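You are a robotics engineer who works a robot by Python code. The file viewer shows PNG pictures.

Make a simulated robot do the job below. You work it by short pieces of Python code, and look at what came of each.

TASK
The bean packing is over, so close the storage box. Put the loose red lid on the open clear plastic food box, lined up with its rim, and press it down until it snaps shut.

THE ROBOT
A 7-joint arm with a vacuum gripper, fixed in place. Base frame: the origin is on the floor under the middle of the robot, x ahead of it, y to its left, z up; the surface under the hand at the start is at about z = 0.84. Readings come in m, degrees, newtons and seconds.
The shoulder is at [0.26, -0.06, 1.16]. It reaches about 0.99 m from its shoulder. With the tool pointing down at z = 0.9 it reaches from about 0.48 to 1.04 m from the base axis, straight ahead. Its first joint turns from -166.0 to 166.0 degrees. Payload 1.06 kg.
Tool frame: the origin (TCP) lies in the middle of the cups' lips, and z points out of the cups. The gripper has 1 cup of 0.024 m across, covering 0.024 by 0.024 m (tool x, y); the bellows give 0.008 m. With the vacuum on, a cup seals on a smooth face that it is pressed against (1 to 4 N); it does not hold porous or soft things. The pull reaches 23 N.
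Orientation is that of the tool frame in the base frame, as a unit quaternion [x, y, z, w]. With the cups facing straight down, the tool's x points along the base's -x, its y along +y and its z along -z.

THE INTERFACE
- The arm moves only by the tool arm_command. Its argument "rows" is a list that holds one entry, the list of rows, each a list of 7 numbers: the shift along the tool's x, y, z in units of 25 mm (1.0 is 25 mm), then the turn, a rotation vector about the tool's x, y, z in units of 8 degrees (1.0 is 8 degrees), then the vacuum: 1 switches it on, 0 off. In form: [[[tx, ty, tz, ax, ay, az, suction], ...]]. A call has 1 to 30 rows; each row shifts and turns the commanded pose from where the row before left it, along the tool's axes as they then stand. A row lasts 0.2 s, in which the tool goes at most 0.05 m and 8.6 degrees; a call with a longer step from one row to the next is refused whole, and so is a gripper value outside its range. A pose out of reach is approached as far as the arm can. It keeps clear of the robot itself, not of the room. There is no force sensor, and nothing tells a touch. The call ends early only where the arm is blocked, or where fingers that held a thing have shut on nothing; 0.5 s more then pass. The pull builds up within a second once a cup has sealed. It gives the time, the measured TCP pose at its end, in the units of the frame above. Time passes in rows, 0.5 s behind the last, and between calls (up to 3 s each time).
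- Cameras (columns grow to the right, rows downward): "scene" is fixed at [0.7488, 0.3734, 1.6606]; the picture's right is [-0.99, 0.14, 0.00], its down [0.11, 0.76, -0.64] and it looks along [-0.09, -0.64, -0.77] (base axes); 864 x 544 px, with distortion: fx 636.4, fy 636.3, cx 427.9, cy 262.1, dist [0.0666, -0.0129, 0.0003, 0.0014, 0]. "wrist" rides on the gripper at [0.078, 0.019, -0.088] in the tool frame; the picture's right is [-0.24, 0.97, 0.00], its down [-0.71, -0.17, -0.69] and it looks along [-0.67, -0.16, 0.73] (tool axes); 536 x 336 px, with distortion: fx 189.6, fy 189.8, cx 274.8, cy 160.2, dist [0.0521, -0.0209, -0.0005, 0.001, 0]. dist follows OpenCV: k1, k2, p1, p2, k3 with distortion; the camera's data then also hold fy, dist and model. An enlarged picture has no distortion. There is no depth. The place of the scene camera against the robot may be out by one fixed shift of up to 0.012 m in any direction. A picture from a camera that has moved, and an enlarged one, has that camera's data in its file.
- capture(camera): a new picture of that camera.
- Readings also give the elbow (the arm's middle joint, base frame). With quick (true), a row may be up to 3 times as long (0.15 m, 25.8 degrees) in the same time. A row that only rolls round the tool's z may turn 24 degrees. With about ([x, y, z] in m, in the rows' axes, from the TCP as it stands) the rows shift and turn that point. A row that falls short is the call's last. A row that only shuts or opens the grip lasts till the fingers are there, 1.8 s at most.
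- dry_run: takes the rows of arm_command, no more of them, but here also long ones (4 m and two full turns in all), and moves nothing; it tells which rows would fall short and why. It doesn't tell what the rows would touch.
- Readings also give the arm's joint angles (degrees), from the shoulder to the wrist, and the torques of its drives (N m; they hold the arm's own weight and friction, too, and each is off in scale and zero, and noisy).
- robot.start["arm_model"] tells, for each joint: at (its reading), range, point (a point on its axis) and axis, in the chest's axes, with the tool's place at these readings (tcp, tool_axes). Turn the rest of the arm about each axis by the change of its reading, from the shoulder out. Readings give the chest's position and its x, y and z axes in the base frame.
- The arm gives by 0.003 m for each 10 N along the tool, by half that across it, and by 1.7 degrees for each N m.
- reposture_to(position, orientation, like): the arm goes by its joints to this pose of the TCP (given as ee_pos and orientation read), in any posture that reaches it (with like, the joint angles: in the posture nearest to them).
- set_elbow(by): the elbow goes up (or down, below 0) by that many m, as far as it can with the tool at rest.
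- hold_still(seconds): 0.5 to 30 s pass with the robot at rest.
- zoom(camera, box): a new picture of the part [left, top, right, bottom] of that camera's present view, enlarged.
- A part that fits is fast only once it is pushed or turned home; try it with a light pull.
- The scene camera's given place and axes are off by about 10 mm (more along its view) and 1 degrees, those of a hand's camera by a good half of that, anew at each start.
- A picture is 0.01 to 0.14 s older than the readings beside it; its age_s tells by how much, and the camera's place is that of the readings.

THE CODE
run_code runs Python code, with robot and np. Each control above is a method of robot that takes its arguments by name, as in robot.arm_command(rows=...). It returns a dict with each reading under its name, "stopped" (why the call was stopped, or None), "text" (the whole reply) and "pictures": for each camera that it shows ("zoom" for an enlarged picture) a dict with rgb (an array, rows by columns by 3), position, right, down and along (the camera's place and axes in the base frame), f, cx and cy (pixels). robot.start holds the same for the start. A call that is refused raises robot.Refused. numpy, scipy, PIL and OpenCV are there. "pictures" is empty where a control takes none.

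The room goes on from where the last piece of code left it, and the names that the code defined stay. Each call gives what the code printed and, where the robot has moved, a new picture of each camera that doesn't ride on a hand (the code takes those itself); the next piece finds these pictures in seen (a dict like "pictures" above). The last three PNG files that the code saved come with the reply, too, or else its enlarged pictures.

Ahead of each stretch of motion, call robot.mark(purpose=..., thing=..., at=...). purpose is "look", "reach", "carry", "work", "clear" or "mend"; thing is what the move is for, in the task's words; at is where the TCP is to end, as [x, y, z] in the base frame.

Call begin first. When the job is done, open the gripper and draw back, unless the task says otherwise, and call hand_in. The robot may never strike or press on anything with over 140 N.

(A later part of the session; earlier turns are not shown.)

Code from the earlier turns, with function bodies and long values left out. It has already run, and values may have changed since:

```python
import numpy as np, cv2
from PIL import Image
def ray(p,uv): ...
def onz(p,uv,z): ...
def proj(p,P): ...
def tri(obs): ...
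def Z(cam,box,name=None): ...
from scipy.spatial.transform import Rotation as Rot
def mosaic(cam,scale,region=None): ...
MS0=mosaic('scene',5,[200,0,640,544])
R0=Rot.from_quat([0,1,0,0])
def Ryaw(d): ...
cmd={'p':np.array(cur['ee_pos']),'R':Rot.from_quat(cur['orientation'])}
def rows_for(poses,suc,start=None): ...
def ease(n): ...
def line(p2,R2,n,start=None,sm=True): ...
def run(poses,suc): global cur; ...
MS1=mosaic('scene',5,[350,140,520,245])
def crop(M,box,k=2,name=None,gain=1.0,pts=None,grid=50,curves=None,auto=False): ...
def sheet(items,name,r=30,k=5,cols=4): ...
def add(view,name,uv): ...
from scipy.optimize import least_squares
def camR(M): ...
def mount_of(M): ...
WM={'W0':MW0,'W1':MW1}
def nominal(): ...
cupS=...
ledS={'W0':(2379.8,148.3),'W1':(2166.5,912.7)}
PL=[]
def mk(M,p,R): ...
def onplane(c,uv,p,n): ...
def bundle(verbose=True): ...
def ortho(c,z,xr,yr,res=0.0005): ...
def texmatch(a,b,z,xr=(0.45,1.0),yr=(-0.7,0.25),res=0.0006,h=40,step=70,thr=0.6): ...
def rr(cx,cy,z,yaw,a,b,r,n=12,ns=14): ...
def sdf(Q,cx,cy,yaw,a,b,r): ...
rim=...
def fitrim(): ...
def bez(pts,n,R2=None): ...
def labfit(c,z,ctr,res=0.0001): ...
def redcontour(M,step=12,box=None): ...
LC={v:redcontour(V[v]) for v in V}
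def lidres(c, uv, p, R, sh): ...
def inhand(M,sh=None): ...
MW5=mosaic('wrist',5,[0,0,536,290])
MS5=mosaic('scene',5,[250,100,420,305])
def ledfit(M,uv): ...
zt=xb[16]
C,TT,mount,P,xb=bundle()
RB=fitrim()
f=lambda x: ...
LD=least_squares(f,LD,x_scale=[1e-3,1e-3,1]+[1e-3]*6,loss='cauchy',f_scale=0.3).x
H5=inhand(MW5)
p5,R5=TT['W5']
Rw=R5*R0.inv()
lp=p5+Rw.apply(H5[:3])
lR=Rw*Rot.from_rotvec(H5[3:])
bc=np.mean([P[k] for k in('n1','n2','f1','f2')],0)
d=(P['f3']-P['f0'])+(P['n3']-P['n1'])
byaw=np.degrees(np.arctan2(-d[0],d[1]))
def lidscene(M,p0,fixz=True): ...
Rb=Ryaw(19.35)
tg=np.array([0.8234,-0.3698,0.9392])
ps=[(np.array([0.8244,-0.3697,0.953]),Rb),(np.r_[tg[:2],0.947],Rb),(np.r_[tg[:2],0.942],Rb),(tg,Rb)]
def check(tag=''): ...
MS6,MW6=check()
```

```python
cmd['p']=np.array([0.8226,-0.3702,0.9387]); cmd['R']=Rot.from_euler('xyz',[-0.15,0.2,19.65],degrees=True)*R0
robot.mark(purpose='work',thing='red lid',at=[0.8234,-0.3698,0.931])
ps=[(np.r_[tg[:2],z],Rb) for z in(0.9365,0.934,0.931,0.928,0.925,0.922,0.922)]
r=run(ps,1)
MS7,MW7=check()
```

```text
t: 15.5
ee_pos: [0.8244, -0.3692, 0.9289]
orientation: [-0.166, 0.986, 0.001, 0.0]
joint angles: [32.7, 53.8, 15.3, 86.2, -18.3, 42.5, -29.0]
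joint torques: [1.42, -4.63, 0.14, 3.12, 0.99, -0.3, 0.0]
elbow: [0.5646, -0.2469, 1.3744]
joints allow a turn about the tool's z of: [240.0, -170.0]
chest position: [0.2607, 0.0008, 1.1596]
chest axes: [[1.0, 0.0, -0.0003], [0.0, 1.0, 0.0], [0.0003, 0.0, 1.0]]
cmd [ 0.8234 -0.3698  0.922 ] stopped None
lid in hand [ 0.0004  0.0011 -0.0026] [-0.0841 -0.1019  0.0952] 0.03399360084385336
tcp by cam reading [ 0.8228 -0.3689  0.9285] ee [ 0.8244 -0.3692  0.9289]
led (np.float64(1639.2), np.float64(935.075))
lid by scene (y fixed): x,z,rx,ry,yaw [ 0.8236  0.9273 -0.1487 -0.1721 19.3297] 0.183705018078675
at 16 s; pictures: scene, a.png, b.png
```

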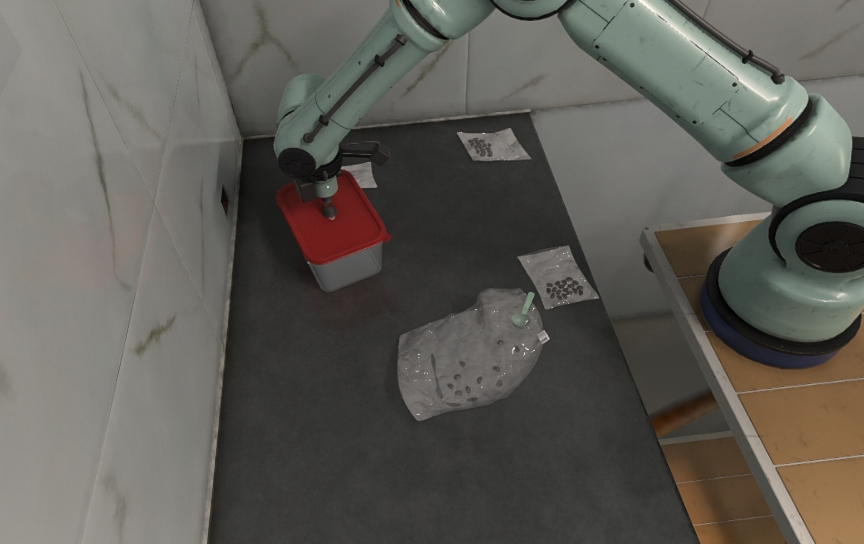

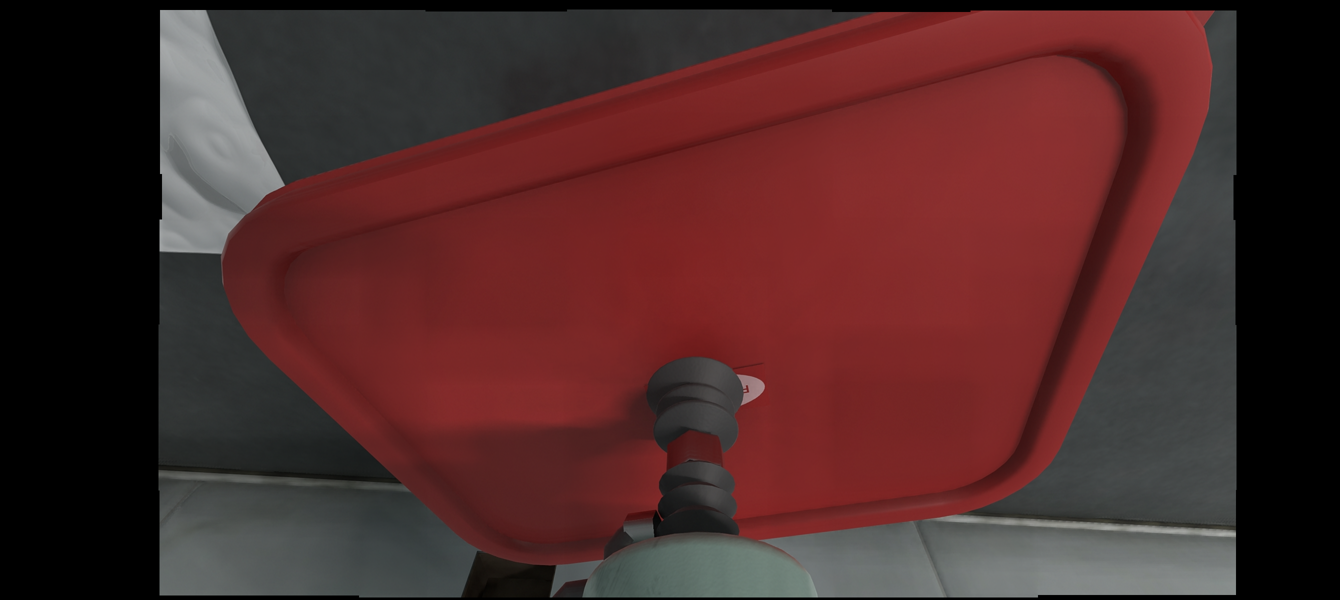

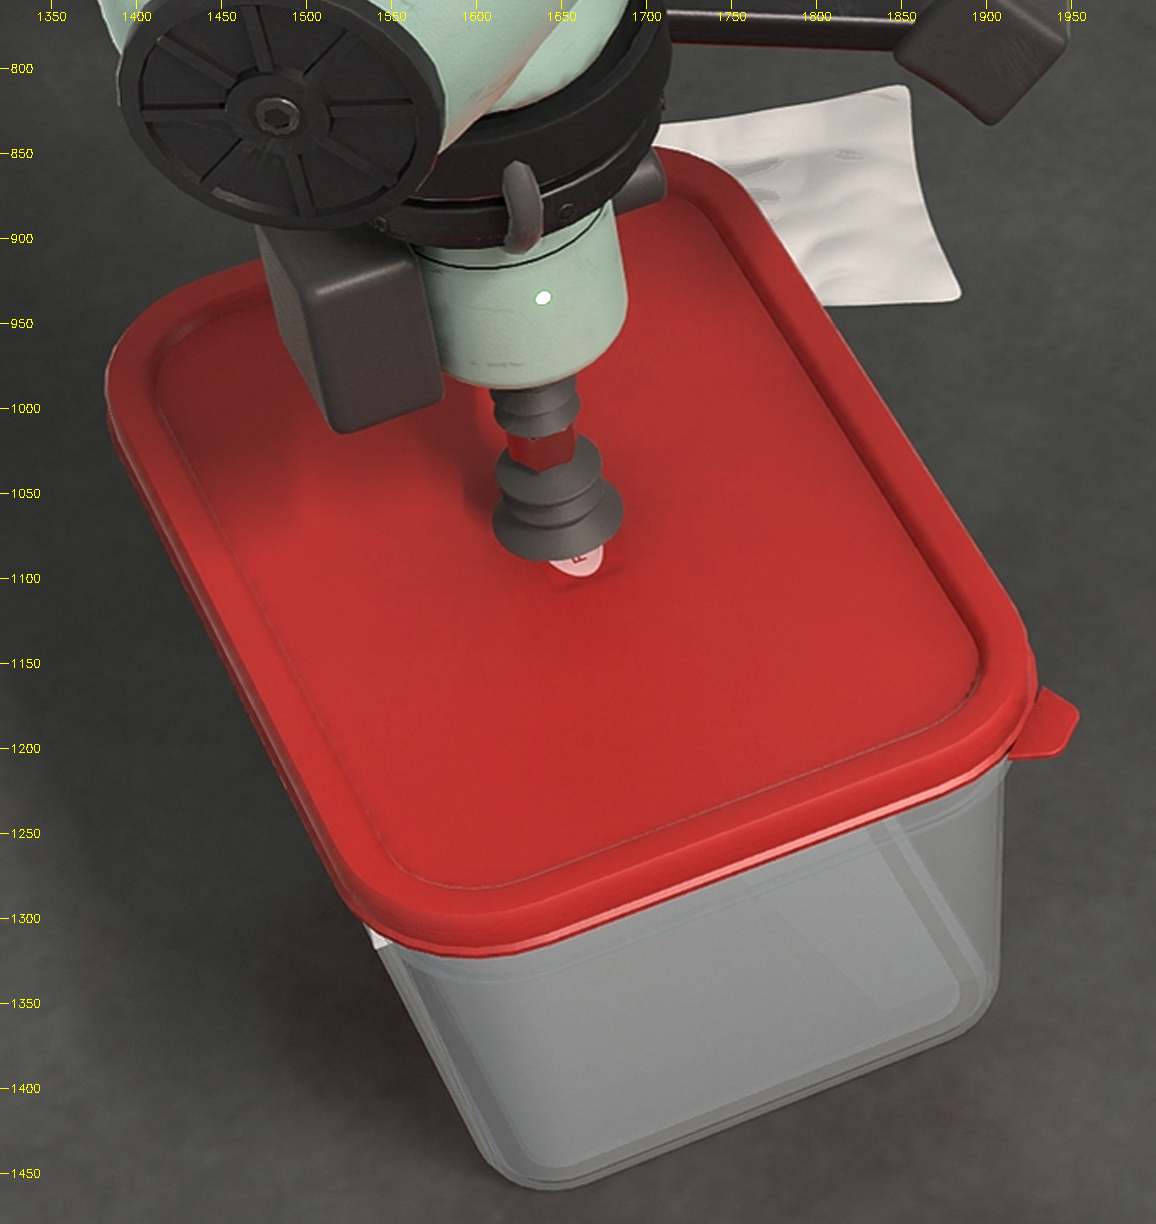

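```python
robot.mark(purpose='work',thing='red lid',at=[0.8234,-0.3698,0.926])
ps=[(np.r_[tg[:2],z],Rb) for z in(0.919,0.916,0.913,0.913)]
r=run(ps,1)
MS8,MW8=check()
def shift(A,B,box):
    x0,y0,x1,y1=box;s=25
    a=A['rgb'][y0:y1,x0:x1].astype(np.float32)[...,1];b=B['rgb'][y0-s:y1+s,x0-s:x1+s].astype(np.float32)[...,1]
    r=cv2.matchTemplate(np.ascontiguousarray(b),np.ascontiguousarray(a),cv2.TM_CCOEFF_NORMED);y,x=np.unravel_index(r.argmax(),r.shape)
    if min(x,y)==0 or max(x,y)==2*s: return x-s,y-s,r.max()
    return np.round([x-s+0.5*(r[y,x-1]-r[y,x+1])/(r[y,x-1]-2*r[y,x]+r[y,x+1]),y-s+0.5*(r[y-1,x]-r[y+1,x])/(r[y-1,x]-2*r[y,x]+r[y+1,x]),r.max()],2)
bA=[1585,1400,1700,1475];bB=[1850,1310,1925,1390];lA=[1890,1140,1970,1215];lB=[1370,930,1440,1020]
for n,M in(('6',MS6),('7',MS7),('8',MS8)): print(n,'box',shift(MS5,M,bA),shift(MS5,M,bB),'lid',shift(MS7,M,lA),shift(MS7,M,lB))
```

```text
t: 16.4
ee_pos: [0.8244, -0.3685, 0.9227]
orientation: [-0.166, 0.986, 0.001, 0.0]
joint angles: [32.6, 54.4, 15.1, 86.2, -18.4, 41.8, -28.8]
joint torques: [1.77, -1.22, -0.31, 4.48, 1.03, -0.6, 0.01]
elbow: [0.5696, -0.2447, 1.3682]
joints allow a turn about the tool's z of: [240.0, -170.0]
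chest position: [0.2605, 0.001, 1.1596]
chest axes: [[1.0, 0.0, -0.0001], [0.0, 1.0, -0.0001], [0.0001, 0.0001, 1.0]]
cmd [ 0.8234 -0.3698  0.913 ] stopped None
lid in hand [0.0004 0.0012 0.0028] [-0.0326 -0.0807  0.0924] 0.03505788294777719
tcp by cam reading [ 0.8232 -0.3689  0.9232] ee [ 0.8244 -0.3685  0.9227]
led (np.float64(1642.7368421052631), np.float64(951.7894736842105))
lid by scene (y fixed): x,z,rx,ry,yaw [ 0.8235  0.9261 -0.1961 -0.1621 19.3487] 0.18691911550465512
6 box [0.   0.01 1.  ] [ 0.02 -0.    1.  ] lid [  3.04 -15.88   0.96] [ -2.04 -12.79   0.95]
7 box [-0.02  1.55  0.99] [0.34 1.35 0.99] lid [0.   0.01 1.  ] [ 0. -0.  1.]
8 box [-0.38  1.35  0.99] [-0.    1.06  1.  ] lid [0.4  3.25 0.95] [0.84 2.65 0.94]
at 16 s; pictures: scene, a.png, b.png
```

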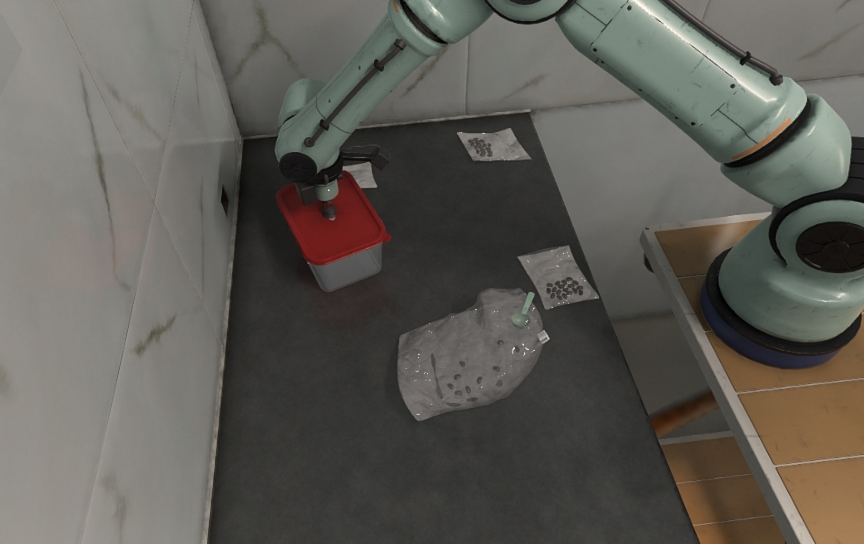

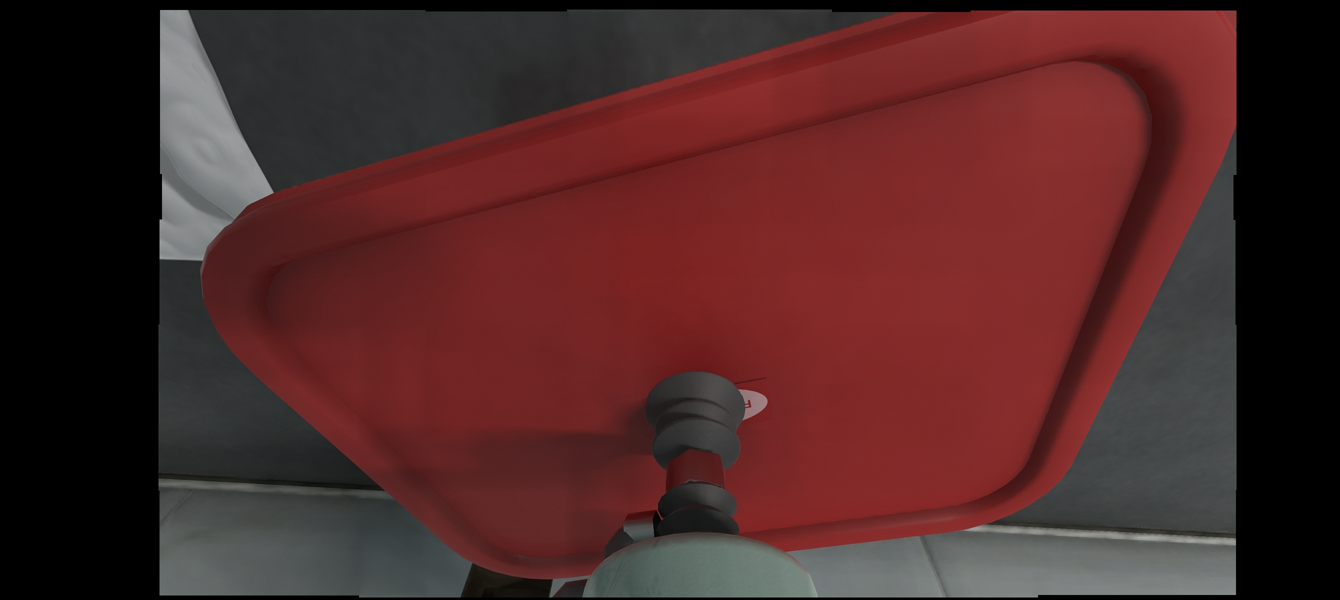

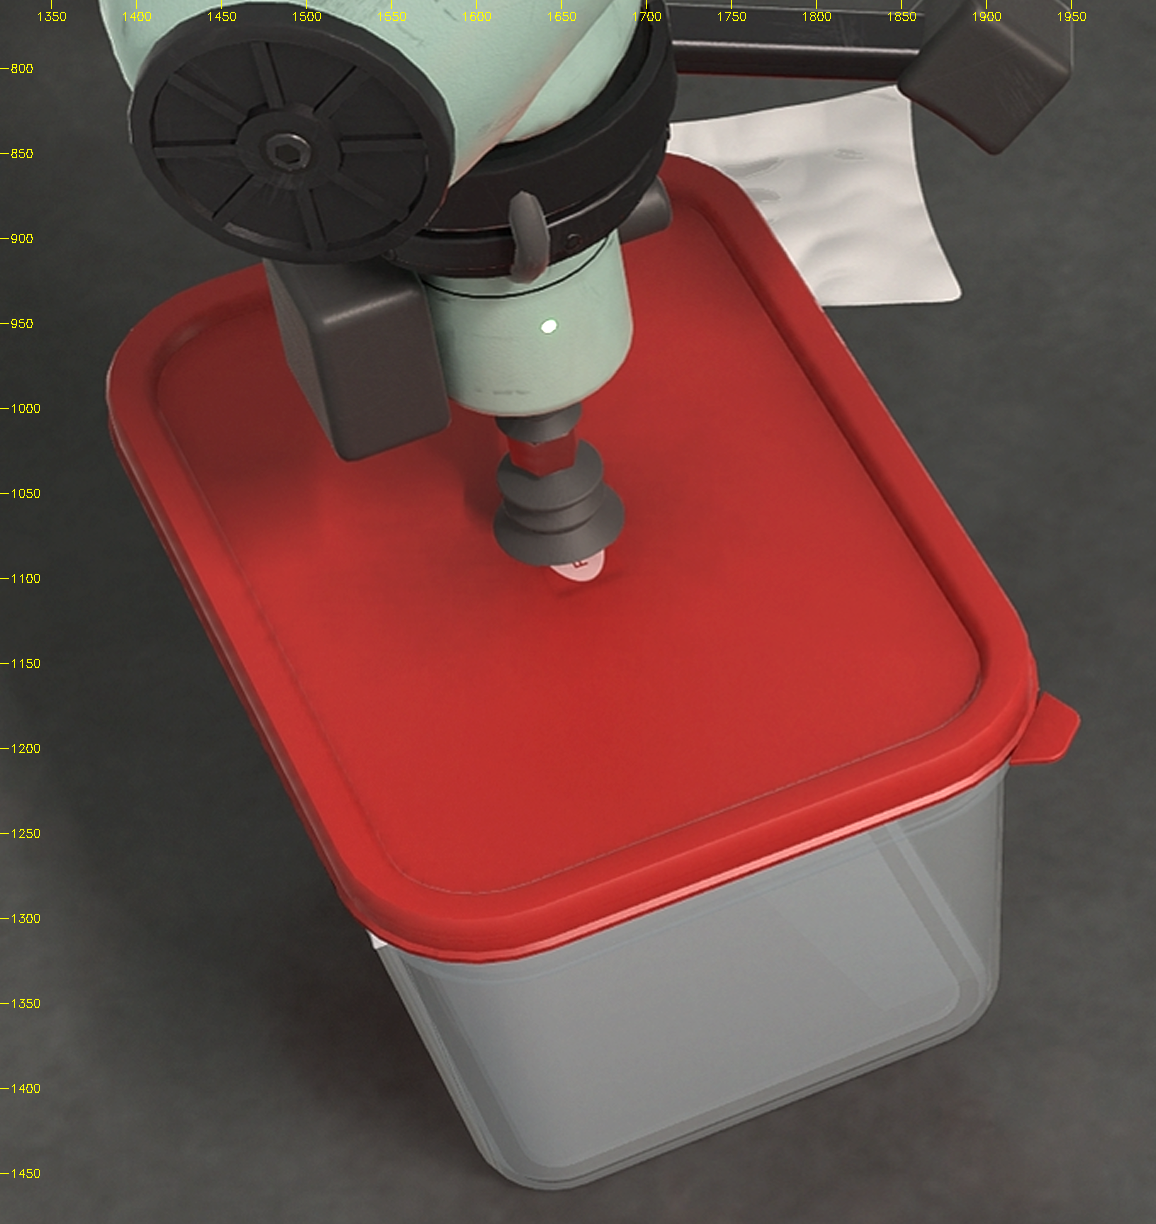

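```python
robot.mark(purpose='work',thing='red lid',at=[0.8234,-0.3698,0.936])
ps=[(np.r_[tg[:2],z],Rb) for z in(0.919,0.927,0.932,0.9345,0.936)]
r=run(ps,1)
MS9,MW9=check()
for n,M in(('9',MS9),): print(n,'box',shift(MS8,M,bA),shift(MS8,M,bB),'lid',shift(MS8,M,lA),shift(MS8,M,lB))
```

```text
t: 17.9
ee_pos: [0.8221, -0.3692, 0.9357]
orientation: [-0.165, 0.986, 0.002, -0.002]
joint angles: [32.8, 53.1, 15.4, 86.4, -17.9, 43.3, -29.2]
joint torques: [1.38, -18.91, 1.64, -2.16, 0.53, 0.4, -0.04]
elbow: [0.5649, -0.2427, 1.3783]
joints allow a turn about the tool's z of: [240.0, -170.0]
chest position: [0.2616, -0.0005, 1.1599]
chest axes: [[1.0, 0.0, -0.0009], [0.0, 1.0, 0.0005], [0.0009, -0.0005, 1.0]]
cmd [ 0.8234 -0.3698  0.936 ] stopped None
lid in hand [0.0004 0.0011 0.0017] [-0.028  -0.0736  0.0959] 0.03537018976871101
tcp by cam reading [ 0.8222 -0.3698  0.9357] ee [ 0.8221 -0.3692  0.9357]
led (np.float64(1638.1891891891892), np.float64(920.7297297297297))
lid by scene (y fixed): x,z,rx,ry,yaw [ 0.8229  0.9372  0.0836  0.0694 19.3292] 0.18132431497274934
9 box [ -1.85 -20.91   0.98] [  0.61 -22.03   0.98] lid (np.int64(-1), np.int64(-25), np.float32(0.9216167)) [ -4.6  -23.14   0.9 ]
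at 18 s; pictures: scene, a.png, b.png
```

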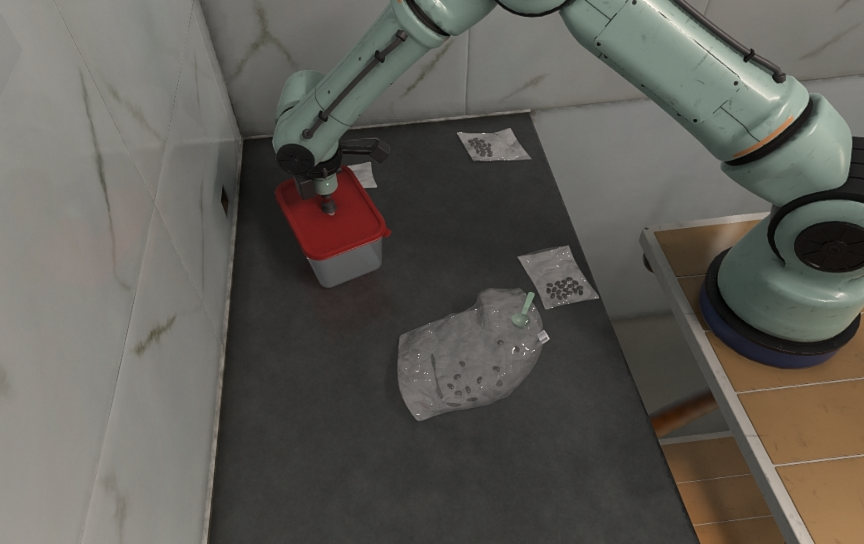

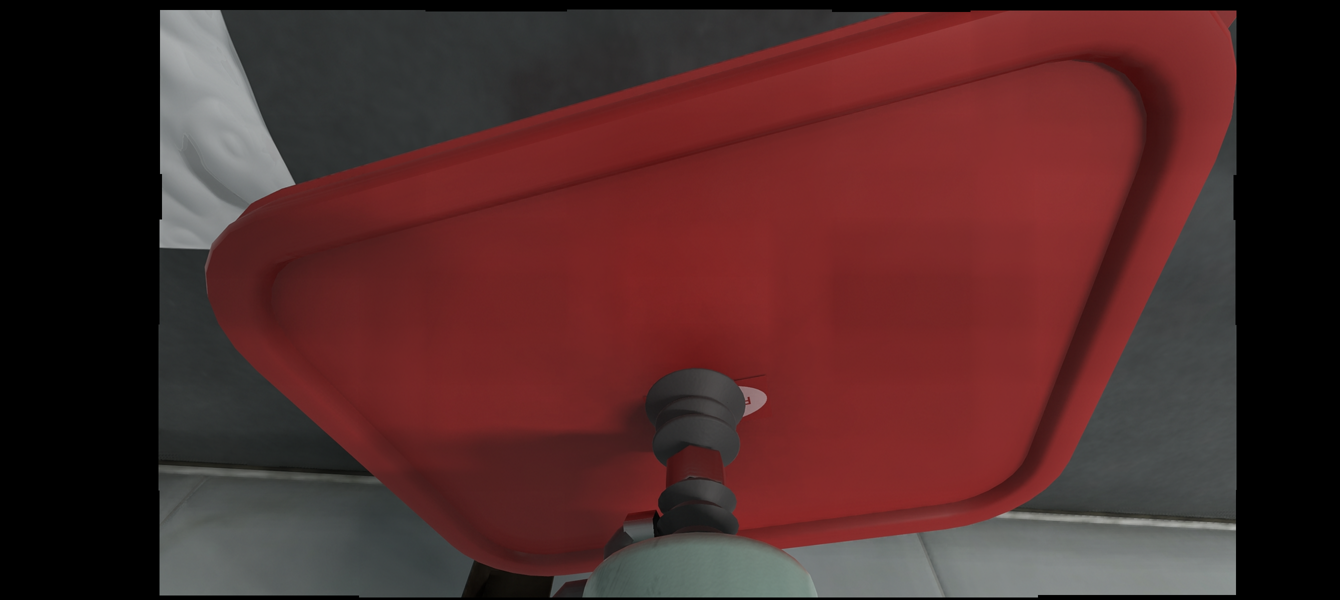

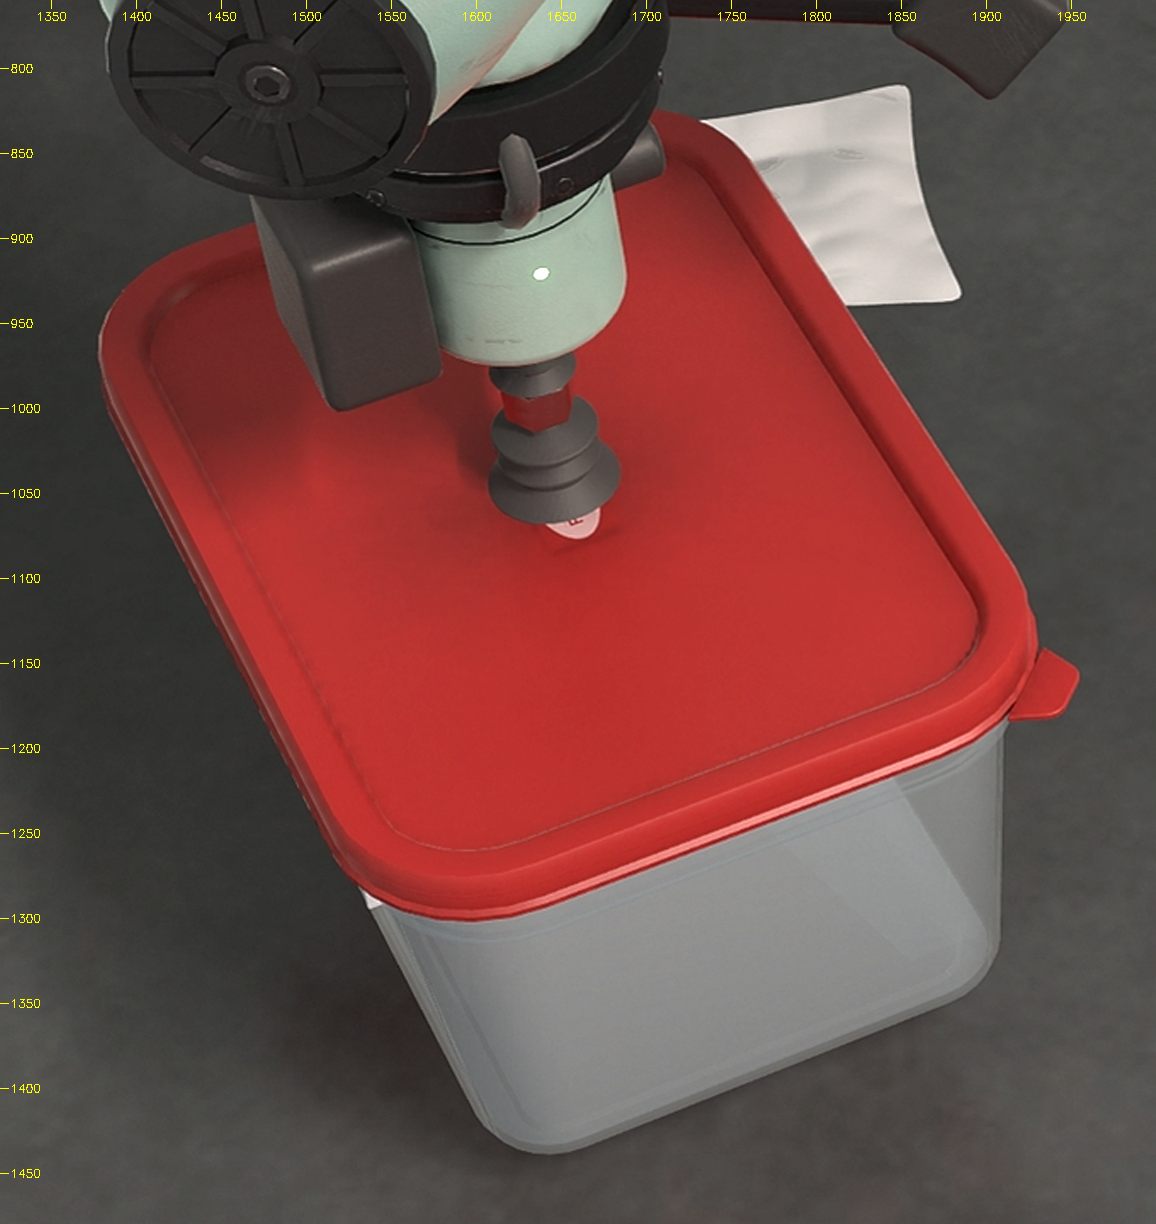

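```python
def shift2(A,B,box,s=35):
    x0,y0,x1,y1=box
    a=A['rgb'][y0:y1,x0:x1].astype(np.float32);b=B['rgb'][y0-s:y1+s,x0-s:x1+s].astype(np.float32)
    r=cv2.matchTemplate(b,a,cv2.TM_CCOEFF_NORMED);y,x=np.unravel_index(r.argmax(),r.shape)
    return np.array([x-s+0.5*(r[y,x-1]-r[y,x+1])/(r[y,x-1]-2*r[y,x]+r[y,x+1]),y-s+0.5*(r[y-1,x]-r[y+1,x])/(r[y-1,x]-2*r[y,x]+r[y+1,x])])
pat=[(bA,0.842,0),(bB,0.842,0),([1925,1150,1970,1215],0.927,1),(lB,0.933,1),([1545,1270,1640,1305],0.932,1),([1715,845,1750,890],0.935,1)]
Q=[];D=[]
for b,z,l in pat:
    uv=np.array([(b[0]+b[2])/2,(b[1]+b[3])/2]);Q.append(onz(C['S'],uv,z)[0]);D.append(shift2(MS8,MS9,b))
    print(l,D[-1],proj(C['S'],Q[-1]+[-0.0006,0,0.011])[0]-uv)
Q=np.array(Q);D=np.array(D);c0=np.array([0.8234,-0.368,0.93]);isl=np.array([p[2] for p in pat])
f=lambda x:(proj(C['S'],Rot.from_rotvec(x[3:6]).apply(Q-c0)+c0+x[:3])-proj(C['S'],Q)-D).ravel()
o=least_squares(f,np.zeros(6),x_scale=1e-3);print(o.x[:3],np.degrees(o.x[3:]),o.fun)
Image.fromarray(np.hstack([crop(MS7,[1510,1270,1670,1390],3,gain=1.5,grid=0),crop(MS8,[1510,1270,1670,1390],3,gain=1.5,grid=0),crop(MS9,[1507,1246,1667,1366],3,gain=1.5,grid=0)])).save('a.png')
```

```text
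0 [ -1.8543 -20.9189] [ -2.8085 -21.1443]
0 [  0.6185 -22.0243] [ -0.8141 -21.3903]
1 [ -0.3122 -25.9829] [ -0.3632 -24.2506]
1 [ -4.4105 -24.1251] [ -4.669  -24.5824]
1 [ -4.1925 -25.0419] [ -3.4701 -24.1513]
1 [ 13.6167 -14.8419] [ -2.0031 -24.7649]
[-0.0016 -0.0008  0.0098] [ 1.1657  0.2987 -0.8408] [-0.0703  0.7925  1.      4.3652  0.4899  1.9438  7.0453  0.9761 -0.734
 -3.0251 -7.8866 -5.0009]
at 18 s; pictures: a.png
```

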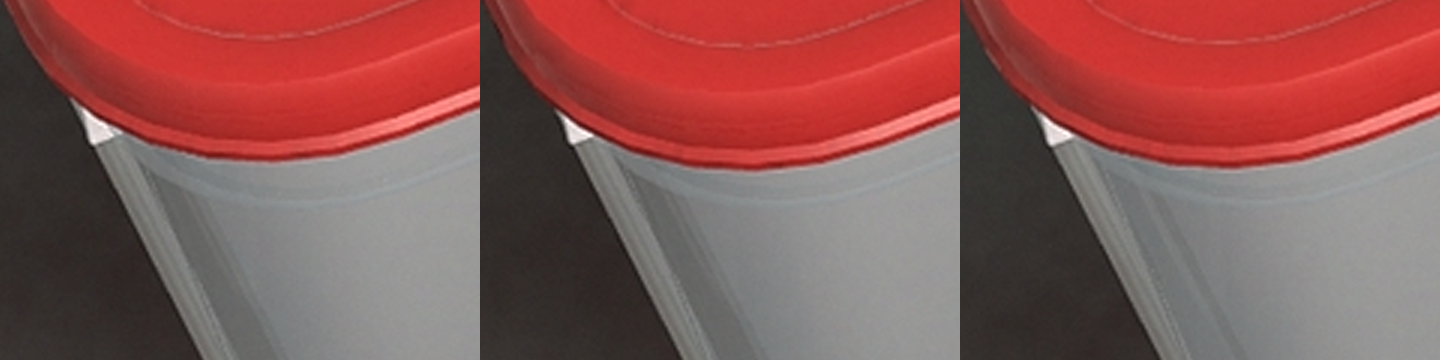

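```python
robot.mark(purpose='work',thing='clear plastic food box',at=[0.8234,-0.3698,0.924])
ps=[(np.r_[tg[:2],z],Rb) for z in(0.931,0.9265,0.924,0.9225)]
r=run(ps,1)
robot.mark(purpose='clear',thing='red lid',at=[0.79,-0.37,1.06])
ps=[(np.r_[tg[:2],z],Rb) for z in(0.9225,0.9225,0.9225,0.928,0.938,0.958)]+[(np.array(p),Rb) for p in([0.818,-0.37,0.99],[0.807,-0.37,1.022],[0.796,-0.37,1.047],[0.79,-0.37,1.06])]
r=run(ps,0)
MS10=mosaic('scene',5,[250,120,420,305])
print('box',shift2(MS8,MS10,bA),shift2(MS8,MS10,bB),'lid',shift2(MS8,MS10,lA),shift2(MS8,MS10,lB))
crop(MS10,[1320,760,2000,1480],1.5,'b.png',gain=1.4)
Wz=Z('wrist',[130,20,420,200],'a.png')
```

```text
t: 18.8
ee_pos: [0.8231, -0.3696, 0.924]
orientation: [-0.165, 0.986, 0.002, -0.001]
joint angles: [32.6, 54.1, 15.1, 86.3, -18.2, 42.2, -29.0]
joint torques: [1.3, -15.28, 1.21, -1.6, 0.39, -0.04, -0.01]
elbow: [0.5669, -0.2422, 1.3699]
joints allow a turn about the tool's z of: [240.0, -170.0]
chest position: [0.2614, -0.0003, 1.1599]
chest axes: [[1.0, 0.0, -0.0007], [0.0, 1.0, 0.0003], [0.0007, -0.0003, 1.0]]
cmd [ 0.8234 -0.3698  0.9225] stopped None
t: 21.6
ee_pos: [0.7924, -0.3705, 1.0601]
orientation: [-0.165, 0.986, 0.003, -0.001]
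joint angles: [35.9, 39.6, 17.6, 90.3, -13.9, 52.4, -32.7]
joint torques: [1.05, -32.1, 2.15, -11.55, -0.63, 0.39, 0.0]
elbow: [0.5047, -0.2246, 1.4544]
joints allow a turn about the tool's z of: [250.0, -170.0]
chest position: [0.2619, -0.0008, 1.1598]
chest axes: [[1.0, 0.0001, -0.0012], [-0.0001, 1.0, 0.0008], [0.0012, -0.0008, 1.0]]
cmd [ 0.79 -0.37  1.06] stopped None
box [ 2.1321 -1.6438] [ 1.821  -1.2457] lid [ 2.199  -1.1363] [ 3.0245 -1.717 ]
at 22 s; pictures: scene, b.png, a.png
```

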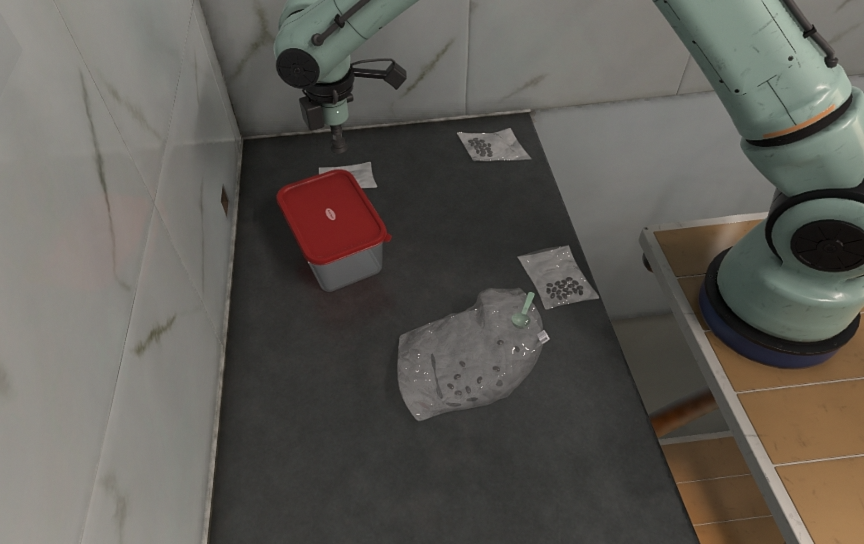

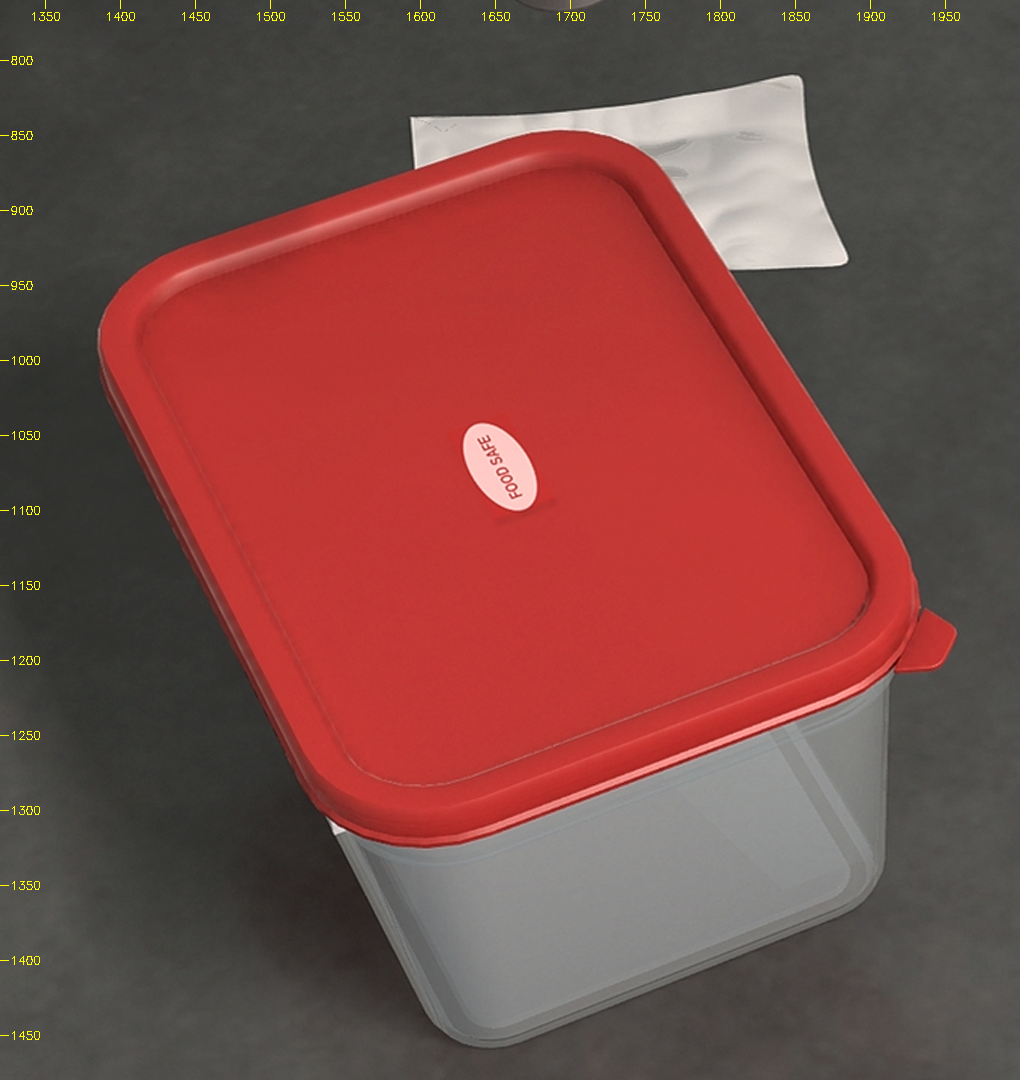

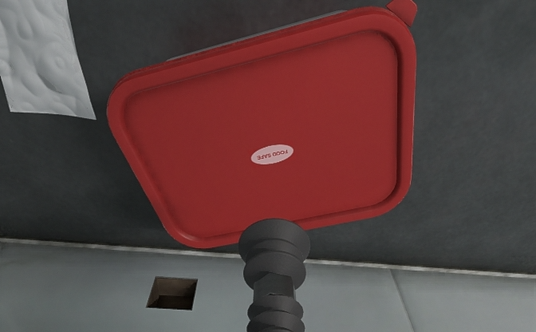

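Request:
hand_in()

```text
Handed in.
```

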